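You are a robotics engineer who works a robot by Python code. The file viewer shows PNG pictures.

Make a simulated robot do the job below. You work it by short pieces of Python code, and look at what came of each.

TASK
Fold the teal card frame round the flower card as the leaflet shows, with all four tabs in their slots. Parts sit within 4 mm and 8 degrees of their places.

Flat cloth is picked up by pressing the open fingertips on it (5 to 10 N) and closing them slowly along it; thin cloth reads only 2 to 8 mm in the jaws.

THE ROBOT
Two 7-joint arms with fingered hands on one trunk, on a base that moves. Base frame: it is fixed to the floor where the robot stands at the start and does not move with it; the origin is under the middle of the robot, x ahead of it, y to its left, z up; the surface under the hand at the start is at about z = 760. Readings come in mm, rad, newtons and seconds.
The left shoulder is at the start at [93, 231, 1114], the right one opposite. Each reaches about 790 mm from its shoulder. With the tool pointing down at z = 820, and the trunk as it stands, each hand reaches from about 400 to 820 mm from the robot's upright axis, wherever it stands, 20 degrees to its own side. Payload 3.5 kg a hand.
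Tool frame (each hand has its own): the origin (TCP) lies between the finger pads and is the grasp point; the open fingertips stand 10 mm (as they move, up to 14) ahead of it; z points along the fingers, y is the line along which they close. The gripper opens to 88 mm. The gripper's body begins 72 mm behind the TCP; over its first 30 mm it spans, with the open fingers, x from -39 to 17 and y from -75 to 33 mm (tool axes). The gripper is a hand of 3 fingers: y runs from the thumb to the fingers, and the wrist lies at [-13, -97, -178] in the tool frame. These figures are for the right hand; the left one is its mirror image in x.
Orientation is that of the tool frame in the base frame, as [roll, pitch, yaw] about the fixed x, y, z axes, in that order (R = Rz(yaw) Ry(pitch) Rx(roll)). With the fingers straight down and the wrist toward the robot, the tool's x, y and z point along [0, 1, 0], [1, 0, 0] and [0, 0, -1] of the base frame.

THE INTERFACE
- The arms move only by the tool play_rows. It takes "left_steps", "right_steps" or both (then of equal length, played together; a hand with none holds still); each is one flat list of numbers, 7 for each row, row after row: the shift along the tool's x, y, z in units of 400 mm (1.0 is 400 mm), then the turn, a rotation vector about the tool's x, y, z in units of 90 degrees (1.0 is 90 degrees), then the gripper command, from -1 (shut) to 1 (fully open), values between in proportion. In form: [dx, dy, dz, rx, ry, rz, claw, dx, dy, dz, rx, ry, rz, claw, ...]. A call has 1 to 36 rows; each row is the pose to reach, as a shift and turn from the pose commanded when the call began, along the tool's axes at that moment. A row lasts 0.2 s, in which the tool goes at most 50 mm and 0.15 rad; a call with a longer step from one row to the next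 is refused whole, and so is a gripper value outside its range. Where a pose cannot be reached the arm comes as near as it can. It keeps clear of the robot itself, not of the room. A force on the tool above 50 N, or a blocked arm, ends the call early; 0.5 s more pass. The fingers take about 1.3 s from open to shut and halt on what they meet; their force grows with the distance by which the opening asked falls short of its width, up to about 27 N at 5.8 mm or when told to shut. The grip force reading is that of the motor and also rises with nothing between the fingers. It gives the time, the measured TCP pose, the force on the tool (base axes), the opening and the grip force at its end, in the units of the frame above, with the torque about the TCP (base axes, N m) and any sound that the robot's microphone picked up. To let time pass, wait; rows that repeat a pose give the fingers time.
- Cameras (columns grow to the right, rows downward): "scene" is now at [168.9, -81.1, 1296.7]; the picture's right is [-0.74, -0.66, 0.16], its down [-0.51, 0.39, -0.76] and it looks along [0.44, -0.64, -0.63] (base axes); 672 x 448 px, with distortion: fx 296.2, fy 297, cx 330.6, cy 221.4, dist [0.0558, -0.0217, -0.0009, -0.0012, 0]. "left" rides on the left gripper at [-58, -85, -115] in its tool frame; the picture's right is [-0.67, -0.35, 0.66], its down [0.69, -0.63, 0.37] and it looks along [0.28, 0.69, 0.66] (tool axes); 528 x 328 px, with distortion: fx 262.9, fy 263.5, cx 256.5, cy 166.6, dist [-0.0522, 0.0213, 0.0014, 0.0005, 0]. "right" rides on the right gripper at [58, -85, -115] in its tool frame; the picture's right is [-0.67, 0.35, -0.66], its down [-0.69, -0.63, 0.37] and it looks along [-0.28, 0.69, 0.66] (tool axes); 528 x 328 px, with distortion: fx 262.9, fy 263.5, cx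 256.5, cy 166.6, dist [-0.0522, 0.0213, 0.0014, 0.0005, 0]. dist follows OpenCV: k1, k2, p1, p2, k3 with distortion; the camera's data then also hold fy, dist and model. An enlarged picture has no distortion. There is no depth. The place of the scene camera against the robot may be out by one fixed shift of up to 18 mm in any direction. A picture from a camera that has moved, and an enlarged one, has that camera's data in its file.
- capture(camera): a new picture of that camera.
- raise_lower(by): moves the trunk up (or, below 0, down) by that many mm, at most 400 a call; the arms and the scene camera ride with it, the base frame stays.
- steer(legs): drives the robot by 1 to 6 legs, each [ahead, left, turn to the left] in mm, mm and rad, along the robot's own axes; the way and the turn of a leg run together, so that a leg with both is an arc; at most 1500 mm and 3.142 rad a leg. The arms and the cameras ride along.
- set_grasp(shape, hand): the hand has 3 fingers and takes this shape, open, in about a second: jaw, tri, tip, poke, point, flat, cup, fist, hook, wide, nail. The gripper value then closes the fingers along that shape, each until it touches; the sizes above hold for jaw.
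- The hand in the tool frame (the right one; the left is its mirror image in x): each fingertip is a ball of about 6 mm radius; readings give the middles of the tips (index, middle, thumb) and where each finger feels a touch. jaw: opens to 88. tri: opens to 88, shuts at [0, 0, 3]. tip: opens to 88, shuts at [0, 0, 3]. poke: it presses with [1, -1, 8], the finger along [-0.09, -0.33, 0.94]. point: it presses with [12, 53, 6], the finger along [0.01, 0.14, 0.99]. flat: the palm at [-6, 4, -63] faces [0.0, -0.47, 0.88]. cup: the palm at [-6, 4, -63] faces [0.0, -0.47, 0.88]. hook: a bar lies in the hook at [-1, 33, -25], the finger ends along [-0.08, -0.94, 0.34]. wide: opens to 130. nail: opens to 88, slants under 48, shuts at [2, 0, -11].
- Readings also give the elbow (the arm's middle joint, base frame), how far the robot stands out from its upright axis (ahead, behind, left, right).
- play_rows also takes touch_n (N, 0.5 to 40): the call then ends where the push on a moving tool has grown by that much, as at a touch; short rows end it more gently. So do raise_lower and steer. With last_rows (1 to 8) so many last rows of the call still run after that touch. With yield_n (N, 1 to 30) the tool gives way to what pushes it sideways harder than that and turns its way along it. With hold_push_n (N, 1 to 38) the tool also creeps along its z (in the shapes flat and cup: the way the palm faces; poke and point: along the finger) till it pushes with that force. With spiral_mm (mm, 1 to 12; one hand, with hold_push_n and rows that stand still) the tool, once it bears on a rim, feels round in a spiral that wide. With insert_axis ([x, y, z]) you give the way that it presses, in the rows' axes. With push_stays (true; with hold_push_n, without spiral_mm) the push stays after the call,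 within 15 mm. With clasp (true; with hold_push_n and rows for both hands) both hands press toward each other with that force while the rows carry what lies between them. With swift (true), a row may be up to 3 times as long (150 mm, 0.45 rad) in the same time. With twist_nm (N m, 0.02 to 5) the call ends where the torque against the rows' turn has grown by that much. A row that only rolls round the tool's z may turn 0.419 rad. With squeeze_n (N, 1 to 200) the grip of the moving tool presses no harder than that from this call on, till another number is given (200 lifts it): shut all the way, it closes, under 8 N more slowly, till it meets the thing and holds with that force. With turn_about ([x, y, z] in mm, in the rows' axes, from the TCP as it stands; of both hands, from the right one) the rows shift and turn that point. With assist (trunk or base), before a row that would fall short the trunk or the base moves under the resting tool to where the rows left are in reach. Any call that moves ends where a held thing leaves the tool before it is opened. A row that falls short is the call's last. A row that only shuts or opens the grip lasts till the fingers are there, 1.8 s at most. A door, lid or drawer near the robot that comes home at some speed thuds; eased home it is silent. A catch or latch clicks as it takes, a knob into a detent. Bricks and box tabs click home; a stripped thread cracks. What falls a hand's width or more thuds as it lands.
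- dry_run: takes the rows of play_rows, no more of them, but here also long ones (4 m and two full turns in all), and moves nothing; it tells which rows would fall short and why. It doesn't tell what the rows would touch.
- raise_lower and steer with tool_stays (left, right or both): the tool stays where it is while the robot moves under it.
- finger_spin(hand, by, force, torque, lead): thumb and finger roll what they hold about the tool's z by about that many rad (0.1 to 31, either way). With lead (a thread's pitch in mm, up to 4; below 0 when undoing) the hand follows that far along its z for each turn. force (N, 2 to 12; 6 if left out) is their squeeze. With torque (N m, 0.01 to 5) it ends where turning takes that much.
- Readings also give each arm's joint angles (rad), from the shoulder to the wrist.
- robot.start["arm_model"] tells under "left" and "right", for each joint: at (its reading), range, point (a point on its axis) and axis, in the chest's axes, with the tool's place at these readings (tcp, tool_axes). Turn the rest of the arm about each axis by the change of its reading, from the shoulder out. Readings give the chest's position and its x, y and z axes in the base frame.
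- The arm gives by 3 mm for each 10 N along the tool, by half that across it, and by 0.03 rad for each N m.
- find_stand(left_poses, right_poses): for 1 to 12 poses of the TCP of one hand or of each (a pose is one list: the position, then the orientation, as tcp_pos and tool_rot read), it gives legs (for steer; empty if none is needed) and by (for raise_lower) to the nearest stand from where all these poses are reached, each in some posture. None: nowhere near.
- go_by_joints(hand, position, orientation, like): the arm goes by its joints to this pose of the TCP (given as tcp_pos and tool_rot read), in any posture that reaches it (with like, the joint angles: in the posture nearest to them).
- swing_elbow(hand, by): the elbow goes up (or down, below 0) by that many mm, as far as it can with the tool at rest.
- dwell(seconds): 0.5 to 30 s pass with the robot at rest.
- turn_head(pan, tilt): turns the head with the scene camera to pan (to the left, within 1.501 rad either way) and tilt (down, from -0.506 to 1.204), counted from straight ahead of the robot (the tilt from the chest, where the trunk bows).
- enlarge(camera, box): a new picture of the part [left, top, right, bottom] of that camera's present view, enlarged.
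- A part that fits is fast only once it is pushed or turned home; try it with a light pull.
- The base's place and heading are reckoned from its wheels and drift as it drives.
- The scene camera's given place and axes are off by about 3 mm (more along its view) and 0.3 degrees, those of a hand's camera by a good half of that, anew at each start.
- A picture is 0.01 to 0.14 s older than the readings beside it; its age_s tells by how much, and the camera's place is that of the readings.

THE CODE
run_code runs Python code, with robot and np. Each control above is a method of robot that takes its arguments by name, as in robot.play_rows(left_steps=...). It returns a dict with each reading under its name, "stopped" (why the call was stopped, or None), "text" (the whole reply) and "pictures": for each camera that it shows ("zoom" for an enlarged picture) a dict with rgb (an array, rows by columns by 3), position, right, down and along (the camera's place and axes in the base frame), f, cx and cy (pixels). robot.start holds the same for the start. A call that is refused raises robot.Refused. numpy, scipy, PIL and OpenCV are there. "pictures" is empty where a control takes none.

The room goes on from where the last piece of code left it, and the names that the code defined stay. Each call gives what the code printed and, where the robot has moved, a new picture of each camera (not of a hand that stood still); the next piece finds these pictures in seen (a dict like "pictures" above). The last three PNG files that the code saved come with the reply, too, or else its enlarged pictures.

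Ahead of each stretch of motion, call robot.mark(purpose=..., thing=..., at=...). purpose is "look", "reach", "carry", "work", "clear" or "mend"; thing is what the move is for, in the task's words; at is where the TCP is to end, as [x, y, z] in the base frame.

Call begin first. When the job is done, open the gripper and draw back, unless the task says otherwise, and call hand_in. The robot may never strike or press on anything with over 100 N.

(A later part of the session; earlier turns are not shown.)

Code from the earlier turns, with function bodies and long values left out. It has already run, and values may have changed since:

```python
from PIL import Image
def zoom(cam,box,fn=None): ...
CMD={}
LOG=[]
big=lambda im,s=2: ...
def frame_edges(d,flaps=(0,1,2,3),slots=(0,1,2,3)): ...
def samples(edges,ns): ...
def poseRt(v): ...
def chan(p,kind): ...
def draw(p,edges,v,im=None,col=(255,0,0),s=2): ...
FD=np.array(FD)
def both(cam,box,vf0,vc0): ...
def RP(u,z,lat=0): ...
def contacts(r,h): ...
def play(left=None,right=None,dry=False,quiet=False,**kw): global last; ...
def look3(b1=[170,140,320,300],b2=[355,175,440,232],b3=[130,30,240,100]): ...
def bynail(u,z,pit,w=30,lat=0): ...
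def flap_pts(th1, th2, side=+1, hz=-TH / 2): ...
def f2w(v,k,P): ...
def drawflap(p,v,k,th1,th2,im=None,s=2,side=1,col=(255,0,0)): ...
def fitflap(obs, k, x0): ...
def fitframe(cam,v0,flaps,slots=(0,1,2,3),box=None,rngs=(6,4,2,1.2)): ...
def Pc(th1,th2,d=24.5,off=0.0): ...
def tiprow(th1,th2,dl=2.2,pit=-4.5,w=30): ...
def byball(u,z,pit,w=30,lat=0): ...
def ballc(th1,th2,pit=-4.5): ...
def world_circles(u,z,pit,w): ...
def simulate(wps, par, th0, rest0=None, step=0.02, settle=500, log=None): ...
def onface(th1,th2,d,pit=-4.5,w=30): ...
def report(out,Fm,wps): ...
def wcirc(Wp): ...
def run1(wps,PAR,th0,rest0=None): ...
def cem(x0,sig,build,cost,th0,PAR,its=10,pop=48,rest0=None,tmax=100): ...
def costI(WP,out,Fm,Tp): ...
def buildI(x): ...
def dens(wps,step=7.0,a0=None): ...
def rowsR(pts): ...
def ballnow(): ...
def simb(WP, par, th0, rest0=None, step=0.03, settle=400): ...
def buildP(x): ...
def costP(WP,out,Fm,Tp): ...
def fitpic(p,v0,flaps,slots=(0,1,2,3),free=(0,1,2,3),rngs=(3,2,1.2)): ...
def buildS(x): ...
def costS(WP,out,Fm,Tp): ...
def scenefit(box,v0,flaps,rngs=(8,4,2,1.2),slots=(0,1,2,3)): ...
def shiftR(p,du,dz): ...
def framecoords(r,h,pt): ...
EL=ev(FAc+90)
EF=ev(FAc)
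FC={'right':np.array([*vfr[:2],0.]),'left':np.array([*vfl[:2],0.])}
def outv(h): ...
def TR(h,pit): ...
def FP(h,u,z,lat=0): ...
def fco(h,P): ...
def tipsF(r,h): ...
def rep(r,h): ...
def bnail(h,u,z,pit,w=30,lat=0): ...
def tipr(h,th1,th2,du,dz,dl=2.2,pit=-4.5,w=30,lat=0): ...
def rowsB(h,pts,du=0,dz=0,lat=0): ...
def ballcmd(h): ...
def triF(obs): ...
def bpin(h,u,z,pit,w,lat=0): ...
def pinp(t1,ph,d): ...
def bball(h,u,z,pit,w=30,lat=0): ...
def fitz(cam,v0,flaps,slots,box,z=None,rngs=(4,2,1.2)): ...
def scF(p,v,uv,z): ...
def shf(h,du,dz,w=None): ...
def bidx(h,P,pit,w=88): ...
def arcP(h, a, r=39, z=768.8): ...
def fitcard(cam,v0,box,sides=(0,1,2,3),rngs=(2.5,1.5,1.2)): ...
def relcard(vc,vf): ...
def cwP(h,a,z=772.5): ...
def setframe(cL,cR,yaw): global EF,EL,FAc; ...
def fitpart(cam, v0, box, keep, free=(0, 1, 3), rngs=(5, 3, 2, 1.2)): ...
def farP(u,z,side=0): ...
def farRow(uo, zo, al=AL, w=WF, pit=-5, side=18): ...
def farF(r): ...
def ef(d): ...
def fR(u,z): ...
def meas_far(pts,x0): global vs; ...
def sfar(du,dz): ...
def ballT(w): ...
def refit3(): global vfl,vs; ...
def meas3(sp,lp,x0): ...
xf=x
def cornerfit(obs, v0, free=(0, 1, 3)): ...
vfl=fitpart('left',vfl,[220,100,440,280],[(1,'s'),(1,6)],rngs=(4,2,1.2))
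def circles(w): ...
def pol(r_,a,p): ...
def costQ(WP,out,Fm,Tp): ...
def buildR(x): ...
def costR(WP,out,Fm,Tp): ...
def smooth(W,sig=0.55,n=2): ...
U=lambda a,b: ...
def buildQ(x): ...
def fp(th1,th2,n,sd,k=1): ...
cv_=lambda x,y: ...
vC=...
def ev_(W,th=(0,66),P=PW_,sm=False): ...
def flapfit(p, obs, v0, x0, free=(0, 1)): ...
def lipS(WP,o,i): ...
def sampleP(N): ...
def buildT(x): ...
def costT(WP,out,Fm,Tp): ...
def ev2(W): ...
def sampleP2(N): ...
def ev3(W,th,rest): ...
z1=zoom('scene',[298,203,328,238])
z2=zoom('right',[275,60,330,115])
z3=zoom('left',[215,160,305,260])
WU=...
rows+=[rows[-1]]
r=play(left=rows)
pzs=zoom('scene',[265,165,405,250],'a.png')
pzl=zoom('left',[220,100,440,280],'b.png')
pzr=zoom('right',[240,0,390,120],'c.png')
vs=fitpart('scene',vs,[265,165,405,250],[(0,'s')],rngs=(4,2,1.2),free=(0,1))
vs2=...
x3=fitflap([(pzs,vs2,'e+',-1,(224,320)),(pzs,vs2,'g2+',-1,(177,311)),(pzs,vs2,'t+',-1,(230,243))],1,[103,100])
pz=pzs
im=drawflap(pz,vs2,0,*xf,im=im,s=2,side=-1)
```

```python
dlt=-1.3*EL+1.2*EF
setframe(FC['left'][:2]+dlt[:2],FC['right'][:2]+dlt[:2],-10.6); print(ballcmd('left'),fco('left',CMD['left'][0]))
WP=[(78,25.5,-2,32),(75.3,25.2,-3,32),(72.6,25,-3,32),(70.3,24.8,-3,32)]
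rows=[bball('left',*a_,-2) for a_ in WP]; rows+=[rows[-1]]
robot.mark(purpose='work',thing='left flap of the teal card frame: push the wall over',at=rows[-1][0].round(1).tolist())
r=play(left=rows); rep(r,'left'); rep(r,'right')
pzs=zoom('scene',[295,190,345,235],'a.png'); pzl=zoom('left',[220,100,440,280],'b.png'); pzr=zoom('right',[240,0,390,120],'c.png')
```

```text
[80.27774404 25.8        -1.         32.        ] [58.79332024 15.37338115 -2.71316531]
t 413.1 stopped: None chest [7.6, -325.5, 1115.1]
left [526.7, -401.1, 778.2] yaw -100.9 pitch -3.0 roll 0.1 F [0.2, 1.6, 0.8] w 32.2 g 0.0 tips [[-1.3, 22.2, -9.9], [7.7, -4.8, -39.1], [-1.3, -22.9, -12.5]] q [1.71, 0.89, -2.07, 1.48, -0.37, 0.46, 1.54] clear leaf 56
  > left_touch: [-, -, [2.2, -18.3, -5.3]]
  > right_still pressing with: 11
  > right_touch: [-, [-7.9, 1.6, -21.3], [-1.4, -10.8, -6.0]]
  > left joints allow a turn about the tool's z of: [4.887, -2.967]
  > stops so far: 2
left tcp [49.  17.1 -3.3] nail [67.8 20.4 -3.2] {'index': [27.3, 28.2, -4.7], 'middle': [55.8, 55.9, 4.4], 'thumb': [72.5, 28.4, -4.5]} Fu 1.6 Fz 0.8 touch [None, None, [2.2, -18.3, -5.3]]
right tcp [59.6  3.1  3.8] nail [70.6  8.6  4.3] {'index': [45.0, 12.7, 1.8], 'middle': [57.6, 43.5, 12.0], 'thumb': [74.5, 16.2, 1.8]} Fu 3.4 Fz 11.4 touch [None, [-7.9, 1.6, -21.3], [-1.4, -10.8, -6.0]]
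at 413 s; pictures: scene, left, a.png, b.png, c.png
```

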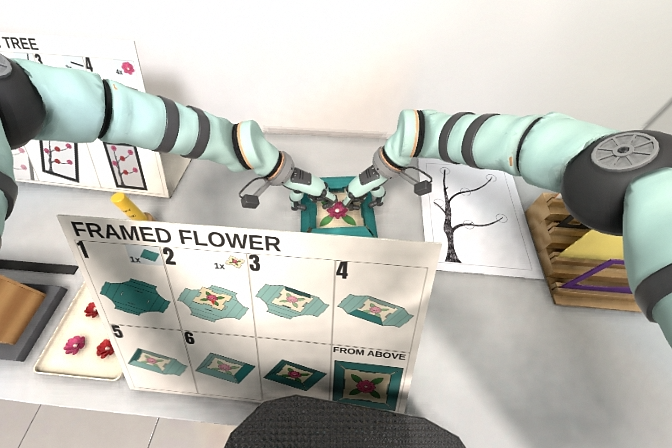

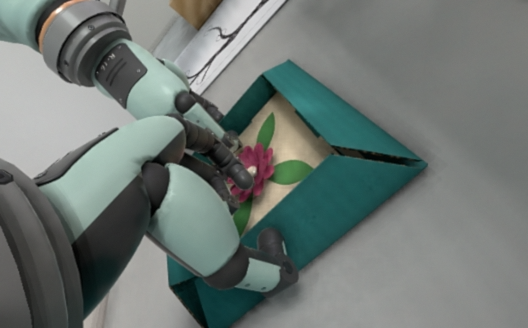

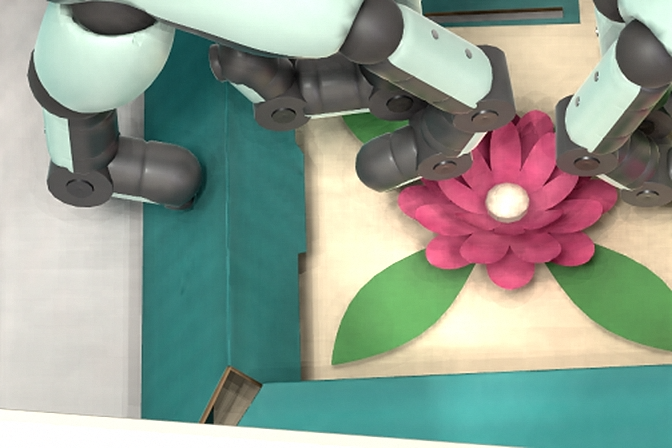

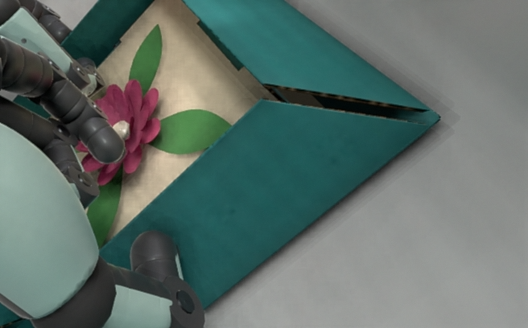

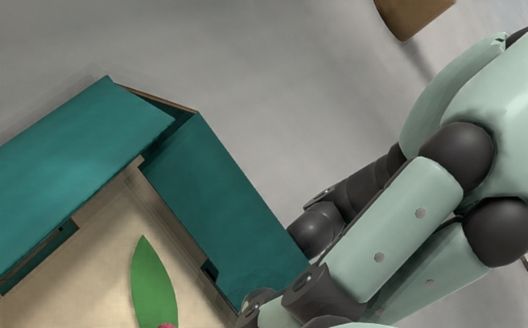

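```python
vs=fitpart('scene',vs2,[265,165,405,250],[(0,'s')],rngs=(4,2,1.2),free=(0,1))
x2,v2=flapfit(pzr,[('h1+',1,(117,84)),('g2+',-1,(198,113)),('e+',-1,(140,169)),('t+',-1,(215,284)),('r+',-1,(219,272))],vC,[122,103],free=(0,1,2)); print(Pc(*x2,0),Pc(*x2))
x3=fitflap([(pzs,vs,'g2+',-1,(230,367)),(pzs,vs,'t+',-1,(305,252)),(pzs,vs,'r+',-1,(298,254))],1,[122,103]); print(Pc(*x3,0),Pc(*x3))
x,v_=flapfit(pzl,[('h1+',-1,(430,126)),('h2+',-1,(261,101))],vfl,[122,103],free=(0,))
print(triF([(pzs,vs,(176,173)),(pzr,v2,(311,228))]))
```

```text
pose [ 519.34 -456.69  761.5   -10.74    0.      0.  ] dims [] n 26 mad 0.18
angles [130.  108.1] pose [ 522.9 -445.5  764.2   -9.8] res [-0.2 -0.3 -0.   0.5 -0.3  0.   0.2 -0.4  0.4  0.1]
[58.44413451 25.70889269] [45.50270776  4.90578058]
angles [127.5 105.9] res mm [ 0.4 -0.7  0.1  0.1 -0.2 -0.3]
[59.56498236 26.6085053 ] [44.97671245  6.92520321]
angles [141.1 103. ] pose [ 521.5 -452.8  762.4  -10.1] res [1.  1.9 2.3 0.7]
(array([-5. , 70.4, 26.8]), [0.2, 0.2])
at 413 s; pictures: 696_zoom.png
```

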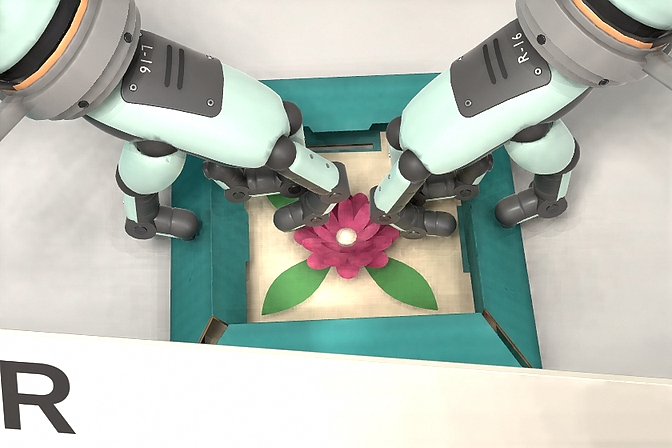

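```python
WA=[(71.3,24.6,-3,29),(72.3,24.3,-3,26),(73.1,24,-3,23),(73.6,24,-2.5,20),(73.8,24,-2,17),(73.9,24,-1.5,14),(74,24,-1,11.5)]
rows=[bball('left',*a_,-1.5) for a_ in WA]; rows+=[rows[-1]]
robot.mark(purpose='work',thing='left tab of the teal card frame: bring it over its slot',at=bball('left',73.3,24,15,11.5,-1.5)[0].round(1).tolist())
r=play(left=rows); rep(r,'left'); rep(r,'right')
pzs=zoom('scene',[295,190,345,235],'a.png'); pzl=zoom('left',[220,100,440,280],'b.png'); pzr=zoom('right',[240,0,390,120],'c.png')
```

```text
t 415.2 stopped: None chest [7.6, -325.3, 1115.1]
left [531.5, -387.2, 775.8] yaw -100.8 pitch -1.2 roll 0.1 F [0.1, 0.7, 0.7] w 13.9 g 4.6 tips [[-1.8, 11.1, -11.4], [7.0, -3.4, -42.8], [-1.8, -13.0, -12.6]] q [1.73, 0.9, -2.11, 1.49, -0.38, 0.47, 1.55] clear leaf 58
  > left_touch: [[-2.4, 6.8, -5.9], -, [0.9, -7.0, -5.8]]
  > right_still pressing with: 11
  > right_touch: [-, [-8.3, -0.1, -21.1], [-1.1, -11.0, -6.6]]
  > left joints allow a turn about the tool's z of: [4.887, -2.967]
  > stops so far: 2
left tcp [63.5 14.7 -1.2] nail [73.1 18.8 -1.1] {'index': [52.7, 26.3, -3.0], 'middle': [67.8, 57.4, 5.8], 'thumb': [76.8, 27.0, -2.9]} Fu 0.7 Fz 0.7 touch [[-2.4, 6.8, -5.9], None, [0.9, -7.0, -5.8]]
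right tcp [59.2  3.2  3.8] nail [70.1  8.7  4.2] {'index': [44.6, 12.8, 1.7], 'middle': [58.2, 43.7, 11.5], 'thumb': [73.2, 17.1, 2.2]} Fu 2.4 Fz 10.8 touch [None, [-8.3, -0.1, -21.1], [-1.1, -11.0, -6.6]]
at 416 s; pictures: scene, left, a.png, b.png, c.png
```

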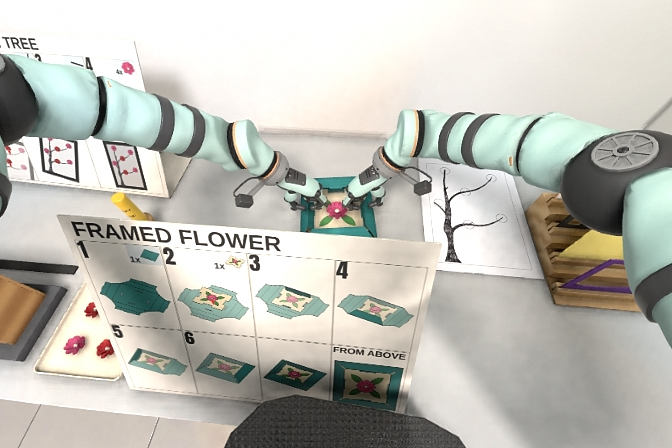

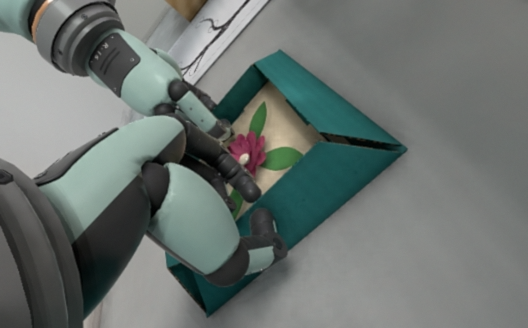

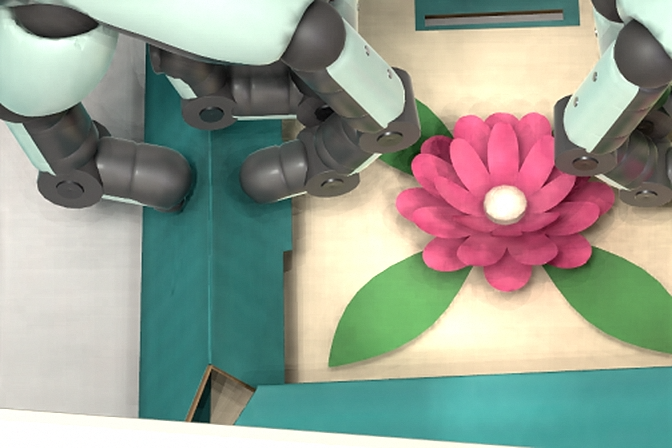

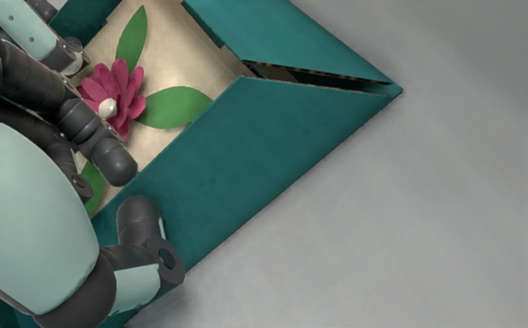

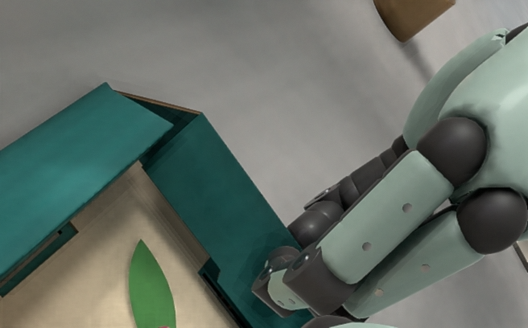

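```python
def measL(ps,pr):
    global vs
    vs=fitpart('scene',vs,[265,165,405,250],[(0,'s')],rngs=(3,2,1.2),free=(0,1))
    if pr:
        x2,v2=flapfit(pzr,pr,vC,[122,115],free=(0,1,2)); print('right cam H2',Pc(*x2,0).round(1),'tip',Pc(*x2).round(1))
    x3=fitflap([(pzs,vs,n,-1,uv) for n,uv in ps],1,[122,115]); print('scene H2',Pc(*x3,0).round(1),'tip',Pc(*x3).round(1)); return x3
x3=measL([('g2+',(211,365)),('t+',(292,249)),('r+',(284,252))],[('h1+',1,(117,91)),('g2+',-1,(202,115)),('e+',-1,(141,168)),('t+',-1,(214,282)),('r+',-1,(219,270))])
print(triF([(pzs,vs,(170,177)),(pzr,v2,(311,228))]))
for j in range(78,87): q=LOG[j]; print(j,q['right_gripper_width'],q['right_grasp_force'],q.get('right_touch'),q['right_fingertips'])
for j in range(47,58): q=LOG[j]; print(j,q['left_gripper_width'],q['left_grasp_force'],q.get('left_touch'),q['left_fingertips'])
```

```text
pose [ 518.5  -456.18  761.5   -10.74    0.      0.  ] dims [] n 22 mad 0.09
angles [127.  113.4] pose [ 524.2 -442.   760.9   -9.8] res [-0.5 -0.5 -0.8  0.5  0.2  0.5  0.7 -0.6  0.5  0.1]
right cam H2 [59.8 26.8] tip [47.7  5.5]
angles [120.6 110.6] res mm [ 0.5 -0.6 -0.   0.1 -0.3 -0.6]
scene H2 [62.9 28.9] tip [47.6  9.8]
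(array([-4.9, 71.4, 26.6]), [0.2, 0.2])
78 63.6 0.1 None [[0.3, 38.2, -0.7], [-6.7, -3.5, -39.8], [0.3, -39.1, -1.1]]
79 27.0 0.1 [None, None, [-2.5, -15.0, -4.6]] [[2.6, 19.3, -11.0], [-6.4, -4.0, -40.1], [1.3, -20.2, -12.1]]
80 10.2 0.1 [[4.8, 8.7, -4.8], None, None] [[1.5, 12.2, -10.2], [-7.1, -4.2, -41.6], [1.8, -12.0, -11.6]]
81 12.4 0.0 None [[1.5, 12.2, -10.2], [-7.8, -4.2, -39.6], [1.8, -12.0, -11.6]]
82 11.3 0.0 [[5.2, 8.0, -4.0], None, [2.9, -7.0, -11.0]] [[1.5, 12.2, -10.2], [-7.8, -4.2, -39.6], [1.9, -12.9, -12.1]]
83 11.2 0.0 [[-1.3, 9.0, -5.1], [-7.5, -1.3, -20.7], [0.0, -7.5, -5.0]] [[1.5, 12.2, -10.2], [-6.9, -3.3, -39.6], [2.4, -12.9, -11.6]]
84 12.8 0.0 [[-2.5, 7.8, -4.6], [-7.5, -1.3, -20.9], [-0.2, -9.2, -5.0]] [[1.5, 12.2, -10.2], [-7.0, -2.5, -39.3], [2.5, -14.2, -10.6]]
85 11.4 0.1 [[-1.4, 9.1, -5.4], [-8.1, 3.5, -19.8], [-1.2, -6.5, -4.8]] [[1.5, 12.2, -10.2], [-8.4, -3.9, -40.0], [1.9, -11.0, -11.9]]
86 17.1 0.0 [None, [-7.4, 2.1, -22.1], None] [[2.4, 13.9, -9.5], [-7.6, -4.4, -40.0], [2.1, -15.8, -11.6]]
47 20.3 0.1 [None, None, [2.4, -11.3, -5.8]] [[-3.3, 11.2, -11.9], [6.0, -3.0, -43.9], [-0.9, -17.7, -12.5]]
48 9.9 3.1 [[1.3, 5.9, -6.1], None, [1.2, -6.2, -5.7]] [[-3.3, 9.5, -11.8], [6.0, -3.4, -43.8], [-2.0, -11.2, -12.1]]
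49 9.9 0.0 [[-0.6, 6.1, -7.1], None, [1.8, -7.8, -4.7]] [[-2.6, 11.3, -9.6], [7.3, -3.0, -41.0], [-2.5, -12.5, -10.8]]
50 7.6 3.7 [[-1.8, 4.4, -10.5], None, [1.4, -6.4, -4.8]] [[-2.6, 9.0, -11.1], [6.9, -3.1, -46.8], [-2.8, -10.8, -12.4]]
51 8.3 0.0 [None, None, [0.7, -7.0, -3.6]] [[-3.0, 10.0, -9.3], [8.1, -2.6, -40.1], [-1.6, -11.8, -11.0]]
52 8.1 0.0 [None, None, [1.1, -5.8, -5.3]] [[-3.0, 10.0, -9.3], [8.1, -2.6, -40.1], [-1.8, -10.2, -12.0]]
53 6.9 0.0 [None, None, [1.5, -5.3, -5.0]] [[-3.0, 10.0, -9.3], [8.1, -2.6, -40.1], [-1.8, -9.0, -12.1]]
54 7.5 0.0 [[0.5, 5.5, -5.3], None, [2.2, -6.0, -4.7]] [[-1.7, 9.8, -10.5], [8.1, -2.6, -40.1], [-2.1, -10.2, -10.4]]
55 8.2 0.1 [[1.4, 6.1, -5.5], None, [0.8, -6.8, -4.5]] [[-1.7, 9.8, -10.5], [8.1, -2.6, -40.1], [-2.1, -11.0, -12.1]]
56 9.0 0.1 [[1.7, 6.5, -4.5], None, [1.3, -5.5, -4.5]] [[-3.1, 11.3, -10.1], [8.1, -2.6, -40.1], [-1.8, -9.8, -12.3]]
57 8.7 0.1 [[0.6, 6.6, -6.1], None, [0.9, -5.1, -5.6]] [[-2.5, 10.7, -9.6], [8.1, -2.6, -40.1], [-1.8, -9.8, -12.3]]
at 416 s; pictures: 702_zoom.png
```

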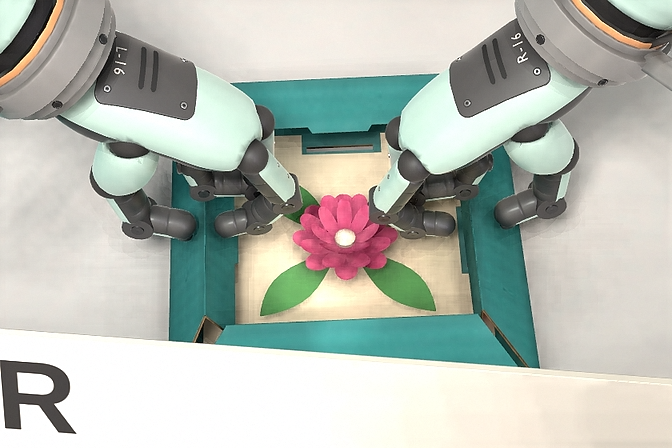

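```python
WB_=[(73.9,24.1,2,11.5),(73.7,24.3,5.5,11.5),(73.5,24.4,9,11.5),(73.3,24.5,12,11.5)]
rows=[bball('left',*a_,-1.5) for a_ in WB_]; rows+=[rows[-1]]
r=play(left=rows); rep(r,'left'); rep(r,'right')
pzs=zoom('scene',[295,190,345,235],'a.png'); pzl=zoom('left',[220,100,440,280],'b.png'); pzr=zoom('right',[240,0,390,120],'c.png')
```

```text
t 416.9 stopped: None chest [7.3, -326.1, 1115.1]
left [531.7, -388.1, 772.8] yaw -100.8 pitch 11.7 roll 0.1 F [-0.6, -0.1, 1.2] w 9.9 g 0.2 tips [[-3.0, 9.9, -11.2], [7.0, -3.5, -41.5], [-2.4, -11.8, -11.1]] q [1.92, 0.72, -2.35, 1.46, -0.42, 0.46, 1.77] clear leaf 86
  > left_touch: [[0.8, 5.6, -5.6], -, [0.2, -6.5, -5.2]]
  > right_still pressing with: 11
  > right_touch: [-, [-8.1, 0.5, -21.4], [-1.3, -10.9, -6.0]]
  > left joints allow a turn about the tool's z of: [1.396, -0.349]
  > stops so far: 2
left tcp [62.7 11.7 -0.8] nail [69.1 17.4 -0.8] {'index': [50.7, 20.6, -3.9], 'middle': [57.6, 53.1, 6.1], 'thumb': [72.0, 25.0, -3.2]} Fu -0.2 Fz 1.2 touch [[0.8, 5.6, -5.6], None, [0.2, -6.5, -5.2]]
right tcp [59.4  3.2  3.7] nail [70.2  8.7  4.2] {'index': [44.8, 12.8, 1.6], 'middle': [58.2, 43.3, 12.0], 'thumb': [73.4, 17.1, 2.2]} Fu 1.6 Fz 12.1 touch [None, [-8.1, 0.5, -21.4], [-1.3, -10.9, -6.0]]
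at 417 s; pictures: scene, left, a.png, b.png, c.png
```

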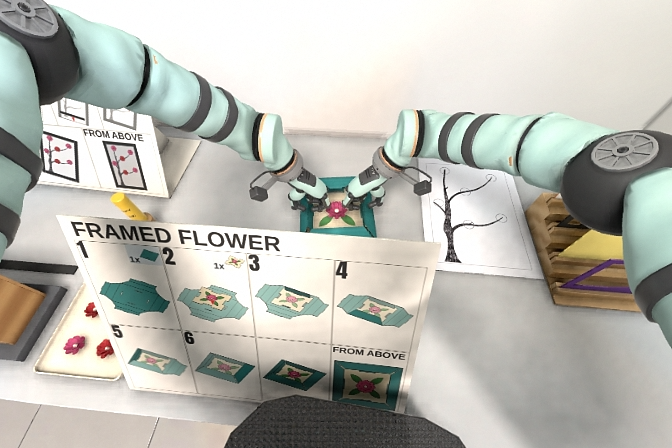

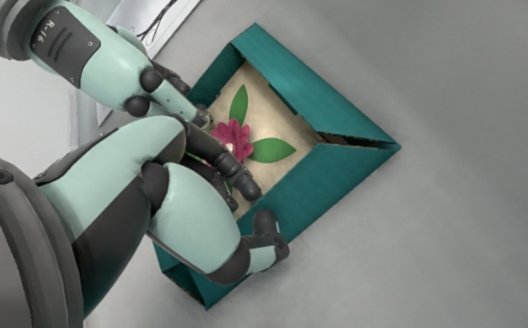

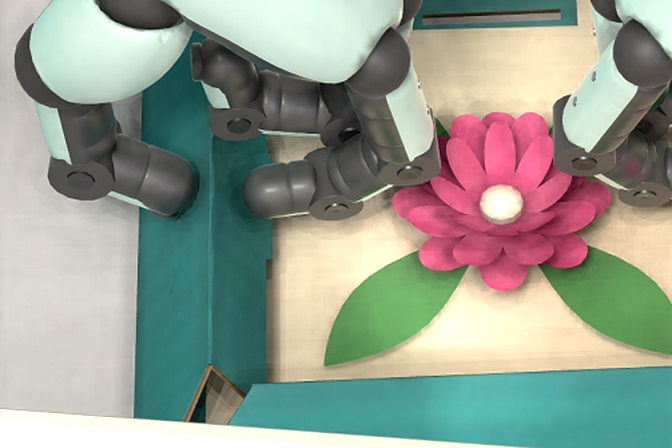

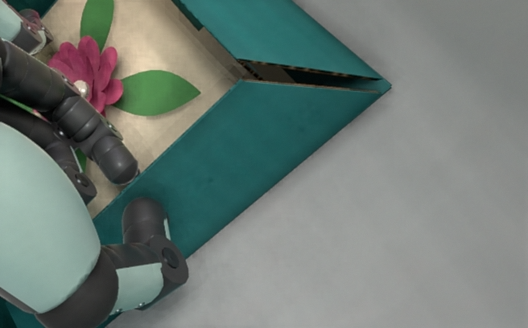

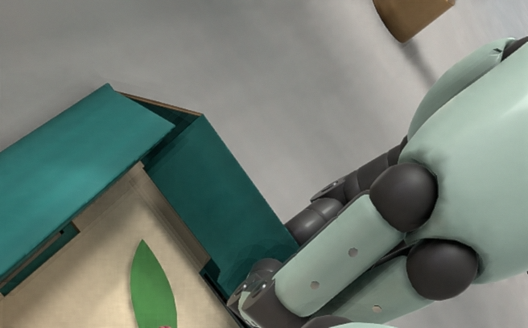

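```python
x3=measL([('g2+',(212,365)),('t+',(273,258)),('r+',(267,260))],[('h1+',1,(118,92)),('g2+',-1,(203,116)),('e+',-1,(142,167)),('t+',-1,(212,280)),('r+',-1,(219,270))])
z1=zoom('scene',[302,207,320,231]); Image.fromarray(big(z1['rgb'],2)).save('a.png')
z2=zoom('right',[270,65,320,115]); Image.fromarray(big(z2['rgb'],2)).save('b.png')
```

```text
pose [ 518.73 -456.13  761.5   -10.74    0.      0.  ] dims [] n 23 mad 0.15
angles [127.  114.6] pose [ 524.7 -440.1  759.8   -9.8] res [-0.5 -0.6 -1.1  0.4  0.1  0.8  1.2 -0.4  0.5 -0.3]
right cam H2 [59.8 26.8] tip [48.1  5.3]
angles [121.7 121.8] res mm [ 0.5 -0.6 -0.   0.  -0.2 -0.6]
scene H2 [62.3 28.5] tip [51.4  6.6]
at 417 s; pictures: a.png, b.png
```

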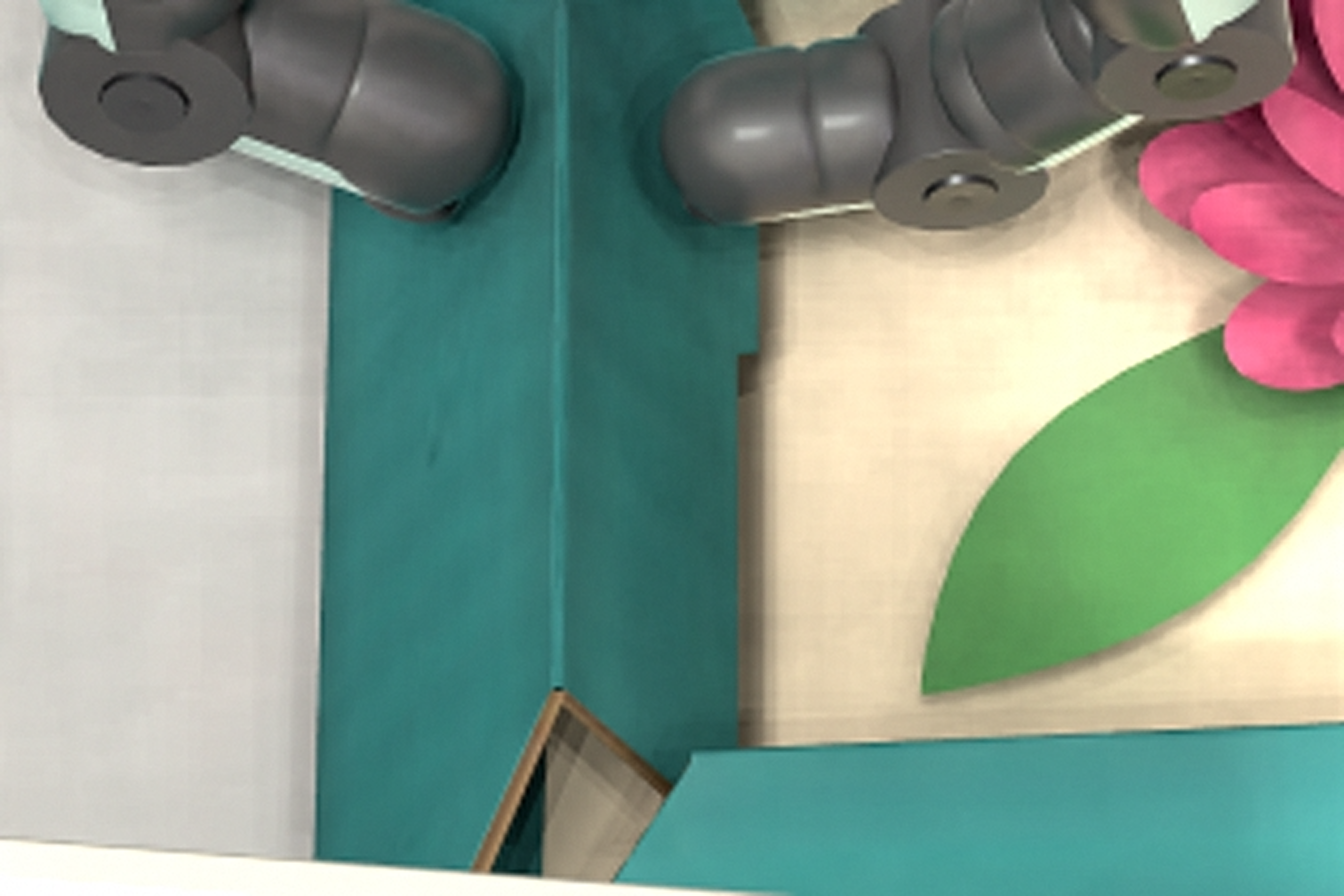

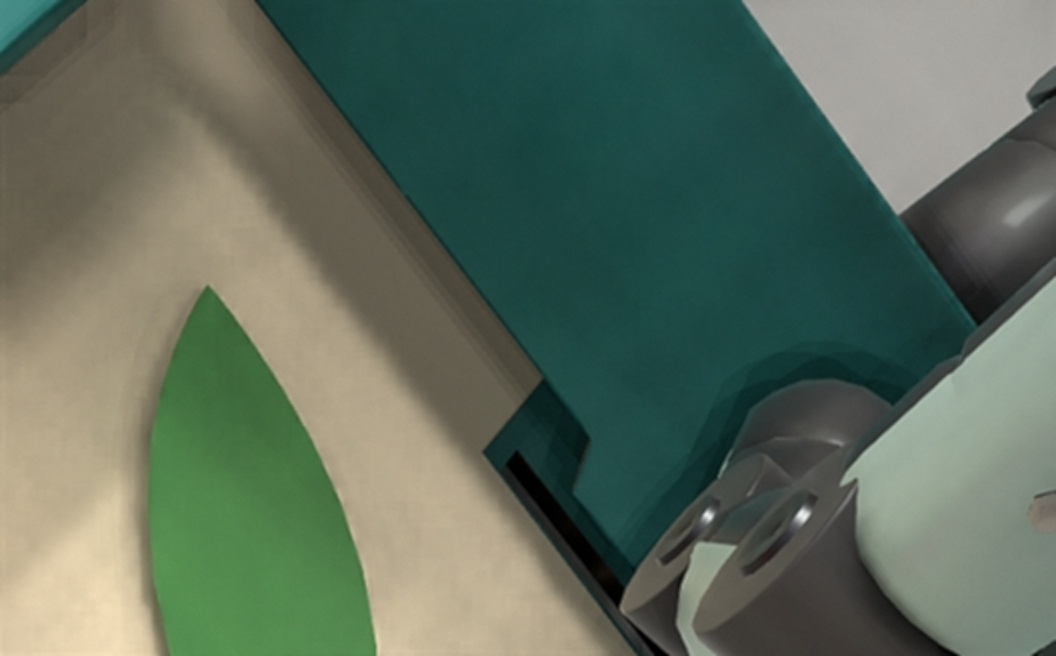

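```python
WC_=[(73.5,24.5,13.5,8.3),(73.6,24.5,15,8.3),(73.6,24.5,15,8.3)]
rows=[bball('left',*a_,-1.5) for a_ in WC_]
r=play(left=rows); rep(r,'left'); rep(r,'right')
pzs=zoom('scene',[295,190,345,235],'a.png'); z1=zoom('scene',[302,207,320,231],'b.png'); pzr=zoom('right',[270,65,320,115],'c.png')
```

```text
t 418.1 stopped: None chest [7.5, -325.6, 1115.1]
left [531.1, -383.5, 775.0] yaw -100.7 pitch 14.8 roll 0.2 F [-0.3, 0.1, 1.2] w 6.8 g 1.0 tips [[-3.4, 8.7, -11.2], [7.4, -2.7, -44.6], [-1.6, -9.7, -11.9]] q [1.95, 0.68, -2.4, 1.46, -0.42, 0.47, 1.81] clear leaf 89
  > left_touch: [[0.8, 4.2, -6.1], -, [0.0, -4.9, -6.7]]
  > right_still pressing with: 11
  > right_touch: [-, [-8.7, 1.0, -20.6], [-1.0, -10.6, -5.5]]
  > left joints allow a turn about the tool's z of: [1.396, -0.349]
  > stops so far: 2
left tcp [67.1 13.9 -2.2] nail [71.7 19.6 -2.2] {'index': [55.8, 22.5, -5.7], 'middle': [58.3, 57.7, 5.0], 'thumb': [73.4, 27.9, -3.9]} Fu 0.0 Fz 1.2 touch [[0.8, 4.2, -6.1], None, [0.0, -4.9, -6.7]]
right tcp [58.8  3.3  2.6] nail [69.6  8.8  3. ] {'index': [44.2, 12.9, 0.5], 'middle': [57.5, 43.4, 10.9], 'thumb': [72.8, 17.2, 1.0]} Fu -0.4 Fz 10.9 touch [None, [-8.7, 1.0, -20.6], [-1.0, -10.6, -5.5]]
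at 418 s; pictures: scene, left, a.png, b.png, c.png
```

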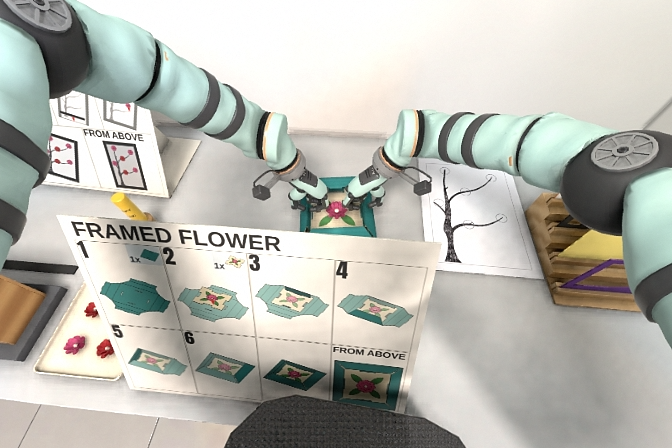

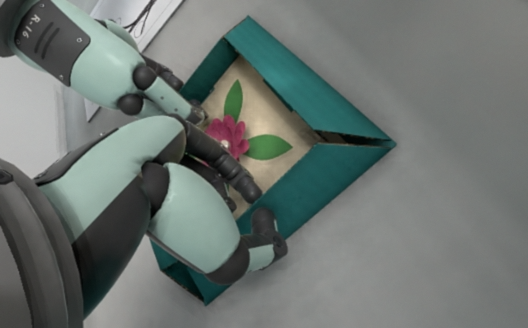

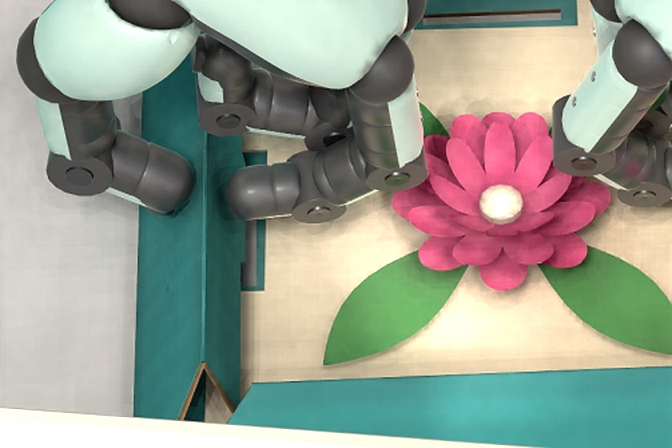

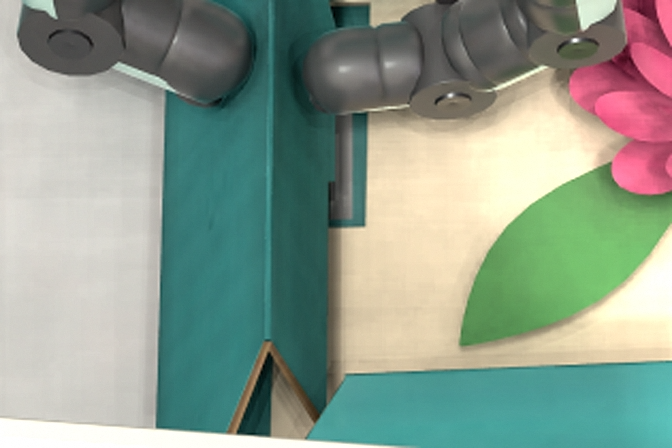

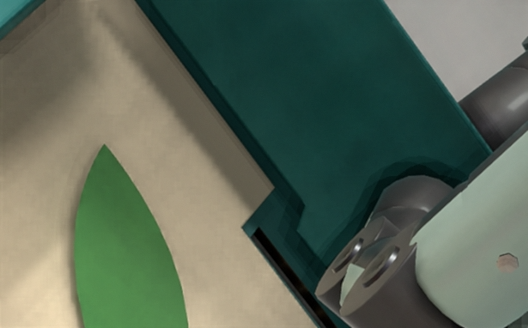

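```python
vs=fitpart('scene',vs,[265,165,405,250],[(0,'s')],rngs=(3,2,1.2),free=(0,1))
print('slot inner corner',scF(z1,vs,(354,222),0),'notch',scF(z1,vs,(365,226),1),'hinge1',scF(z1,vs,(162,250),0))
x3=fitflap([(z1,vs,'g2+',-1,(272,342)),(z1,vs,'h2+',-1,(265,341)),(z1,vs,'t+',-1,(334,181)),(z1,vs,'r+',-1,(329,184))],1,[120,135]); print(Pc(*x3,0),Pc(*x3))
v2=cornerfit([(pzr,(-16.07,57.68,0),(258,228)),(pzr,(-16.07,54.02,0),(251,235))],[522,-447,762,-10.5,0,0],free=(0,1))
print(triF([(z1,vs,(334,181)),(pzr,v2,(296,232))]),triF([(z1,vs,(329,184)),(pzr,v2,(303,204))]))
Image.fromarray(drawflap(z1,vs,1,*x3,s=2,side=-1,im=draw(z1,frame_edges(FD,flaps=()),vs,col=(255,255,0),s=2))).save('a.png')
```

```text
pose [ 518.77 -455.85  761.5   -10.74    0.      0.  ] dims [] n 22 mad 0.13
slot inner corner [-16.1  54.7   0. ] notch [-17.5  53.2   1. ] hinge1 [-19.   80.8   0. ]
angles [119.1 136.3] res mm [ 0.3 -0.4 -0.  -0.2  0.1  0.2 -0.2 -0.5]
[63.65902373 29.30145038] [57.51505339  5.5843336 ]
[ 522.6 -449.5  762.   -10.5    0.     0. ] [ 0.2 -0.4 -0.2  0.4]
(array([-12.5,  57. ,   4.3]), [0.3, 0.3]) (array([-15. ,  57.4,   7.3]), [0.3, 0.3])
at 418 s; pictures: a.png
```

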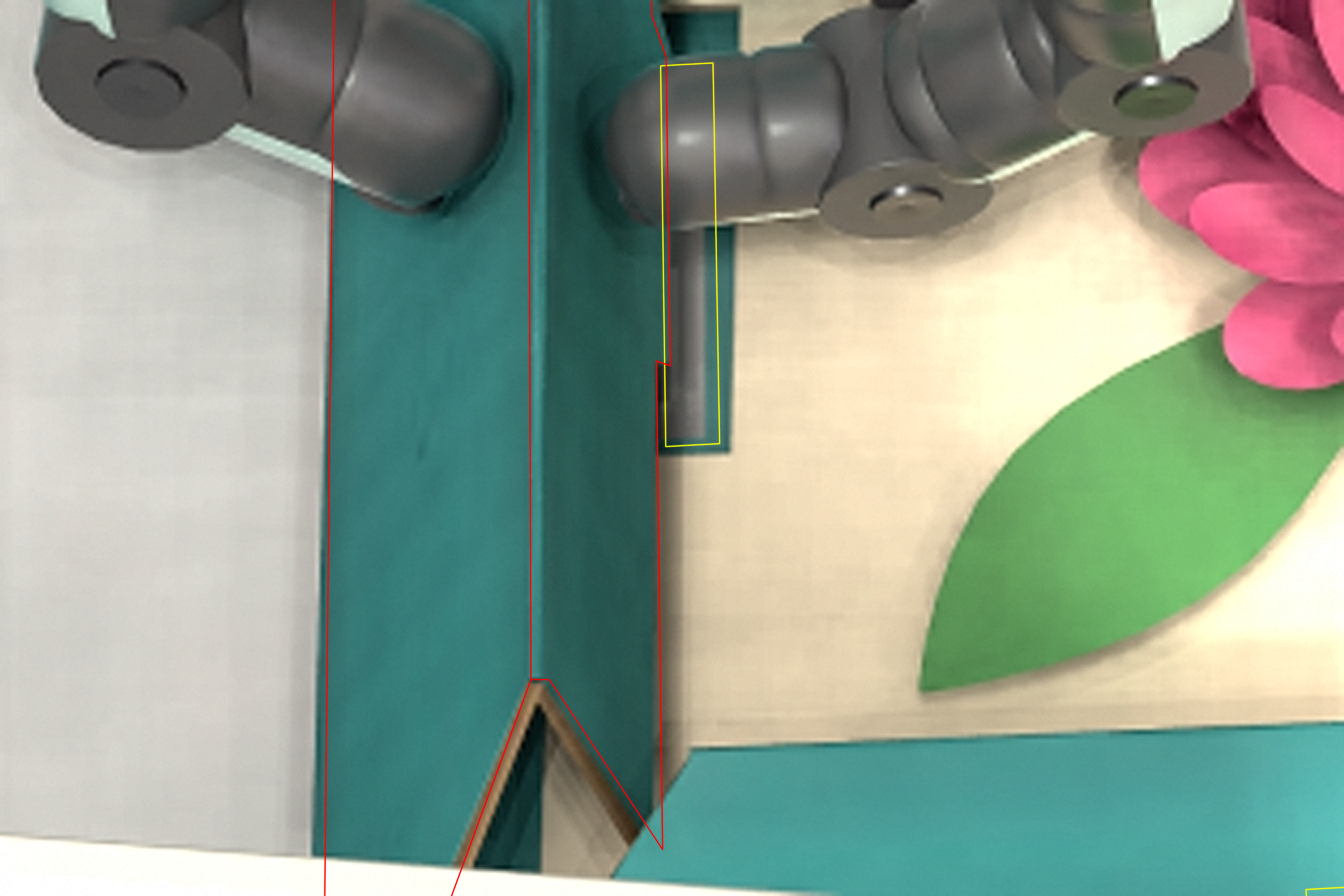

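```python
rows=[shf('left',-2.9*s,-2.8*s) for s in (0.35,0.7,1,1)]
robot.mark(purpose='work',thing='left tab of the teal card frame: into its slot',at=shf('left',-4.3,-7)[0].round(1).tolist())
r=play(left=rows); rep(r,'left'); rep(r,'right')
z1=zoom('scene',[302,207,320,231]); Image.fromarray(big(z1['rgb'],2)).save('b.png'); pzr=zoom('right',[270,65,320,115],'c.png')
```

```text
t 419.6 stopped: None chest [7.4, -325.5, 1115.1]
left [530.5, -386.5, 770.6] yaw -100.7 pitch 14.8 roll 0.2 F [0.7, 1.6, 1.0] w 7.2 g 1.4 tips [[-3.1, 7.5, -11.0], [7.4, -2.7, -44.6], [-1.6, -9.7, -11.9]] q [1.95, 0.67, -2.4, 1.45, -0.42, 0.47, 1.81] clear leaf 89
  > left_touch: [[0.7, 3.5, -6.4], -, [0.4, -6.2, -5.1]]
  > right_still pressing with: 11
  > right_touch: [-, [-7.4, 1.1, -20.9], [-0.8, -10.9, -6.1]]
  > left joints allow a turn about the tool's z of: [1.222, -0.349]
  > stops so far: 2
left tcp [64.   9.5 -2.3] nail [68.8 15.2 -2.3] {'index': [54.0, 18.2, -5.4], 'middle': [55.2, 53.3, 5.0], 'thumb': [70.4, 23.5, -3.9]} Fu 1.7 Fz 1.0 touch [[0.7, 3.5, -6.4], None, [0.4, -6.2, -5.1]]
right tcp [58.8  3.4  2.5] nail [69.6  8.9  2.9] {'index': [44.2, 13.0, 0.4], 'middle': [57.6, 43.5, 10.8], 'thumb': [72.8, 17.3, 0.9]} Fu 1.4 Fz 12.2 touch [None, [-7.4, 1.1, -20.9], [-0.8, -10.9, -6.1]]
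at 420 s; pictures: scene, b.png, c.png
```

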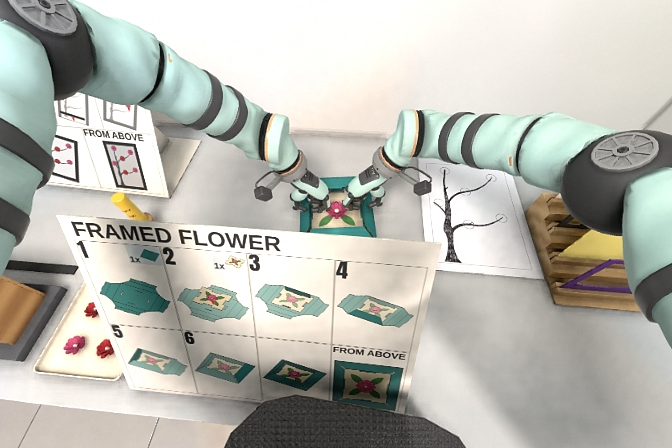

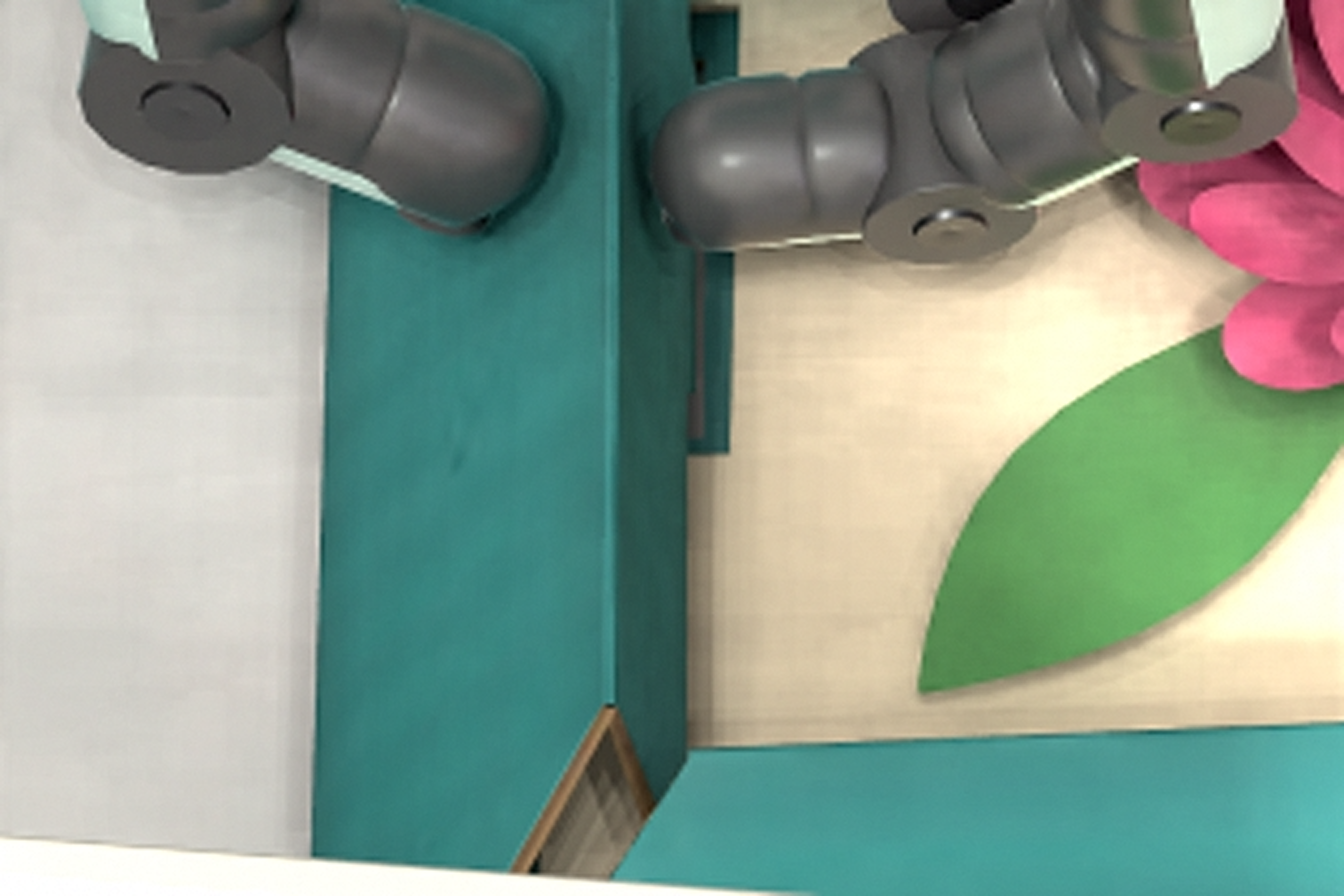

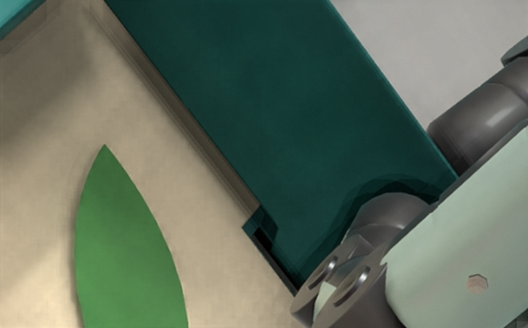

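```python
rows=[shf('left',du_,dz_) for du_,dz_ in ((-0.7,-1.2),(-1.2,-2.5),(-1.4,-3.8),(-1.4,-5),(-1.4,-5),(-1.4,-5))]
r=play(left=rows); rep(r,'left'); rep(r,'right')
z1=zoom('scene',[302,207,320,231]); Image.fromarray(big(z1['rgb'],2)).save('b.png'); pzr=zoom('right',[270,65,320,115],'c.png'); pzs=zoom('scene',[265,165,405,250],'a.png')
```

```text
t 421.6 stopped: None chest [6.9, -325.0, 1114.6]
left [530.9, -387.8, 767.1] yaw -100.7 pitch 14.8 roll 0.3 F [-0.2, 2.7, 7.0] w 9.7 g 5.0 tips [[-3.5, 10.1, -9.6], [6.6, -3.0, -42.8], [-1.4, -12.7, -12.6]] q [1.94, 0.66, -2.4, 1.44, -0.42, 0.47, 1.81] clear leaf 87
  > left_mean force: [-0.32, 2.3, 7.12]
  > left_touch: [[1.0, 4.6, -5.0], -, [2.1, -9.0, -4.5]]
  > right_mean force: [0.61, -1.2, 10.98]
  > right_still pressing with: 11
  > right_touch: [-, [-8.1, 0.8, -21.2], [-1.5, -11.1, -5.5]]
  > left joints allow a turn about the tool's z of: [1.222, -0.349]
  > stops so far: 2
left tcp [62.8  6.  -1.6] nail [68.8 12.  -1.6] {'index': [50.6, 12.7, -5.2], 'middle': [54.8, 48.2, 4.7], 'thumb': [71.9, 21.4, -3.1]} Fu 2.2 Fz 7.1 touch [[1.0, 4.6, -5.0], None, [2.1, -9.0, -4.5]]
right tcp [58.8  3.5  2.3] nail [69.6  9.   2.7] {'index': [44.2, 13.1, 0.2], 'middle': [57.0, 43.8, 9.2], 'thumb': [72.8, 17.4, 0.7]} Fu 1.1 Fz 11.0 touch [None, [-8.1, 0.8, -21.2], [-1.5, -11.1, -5.5]]
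at 422 s; pictures: scene, left, b.png, c.png, a.png
```

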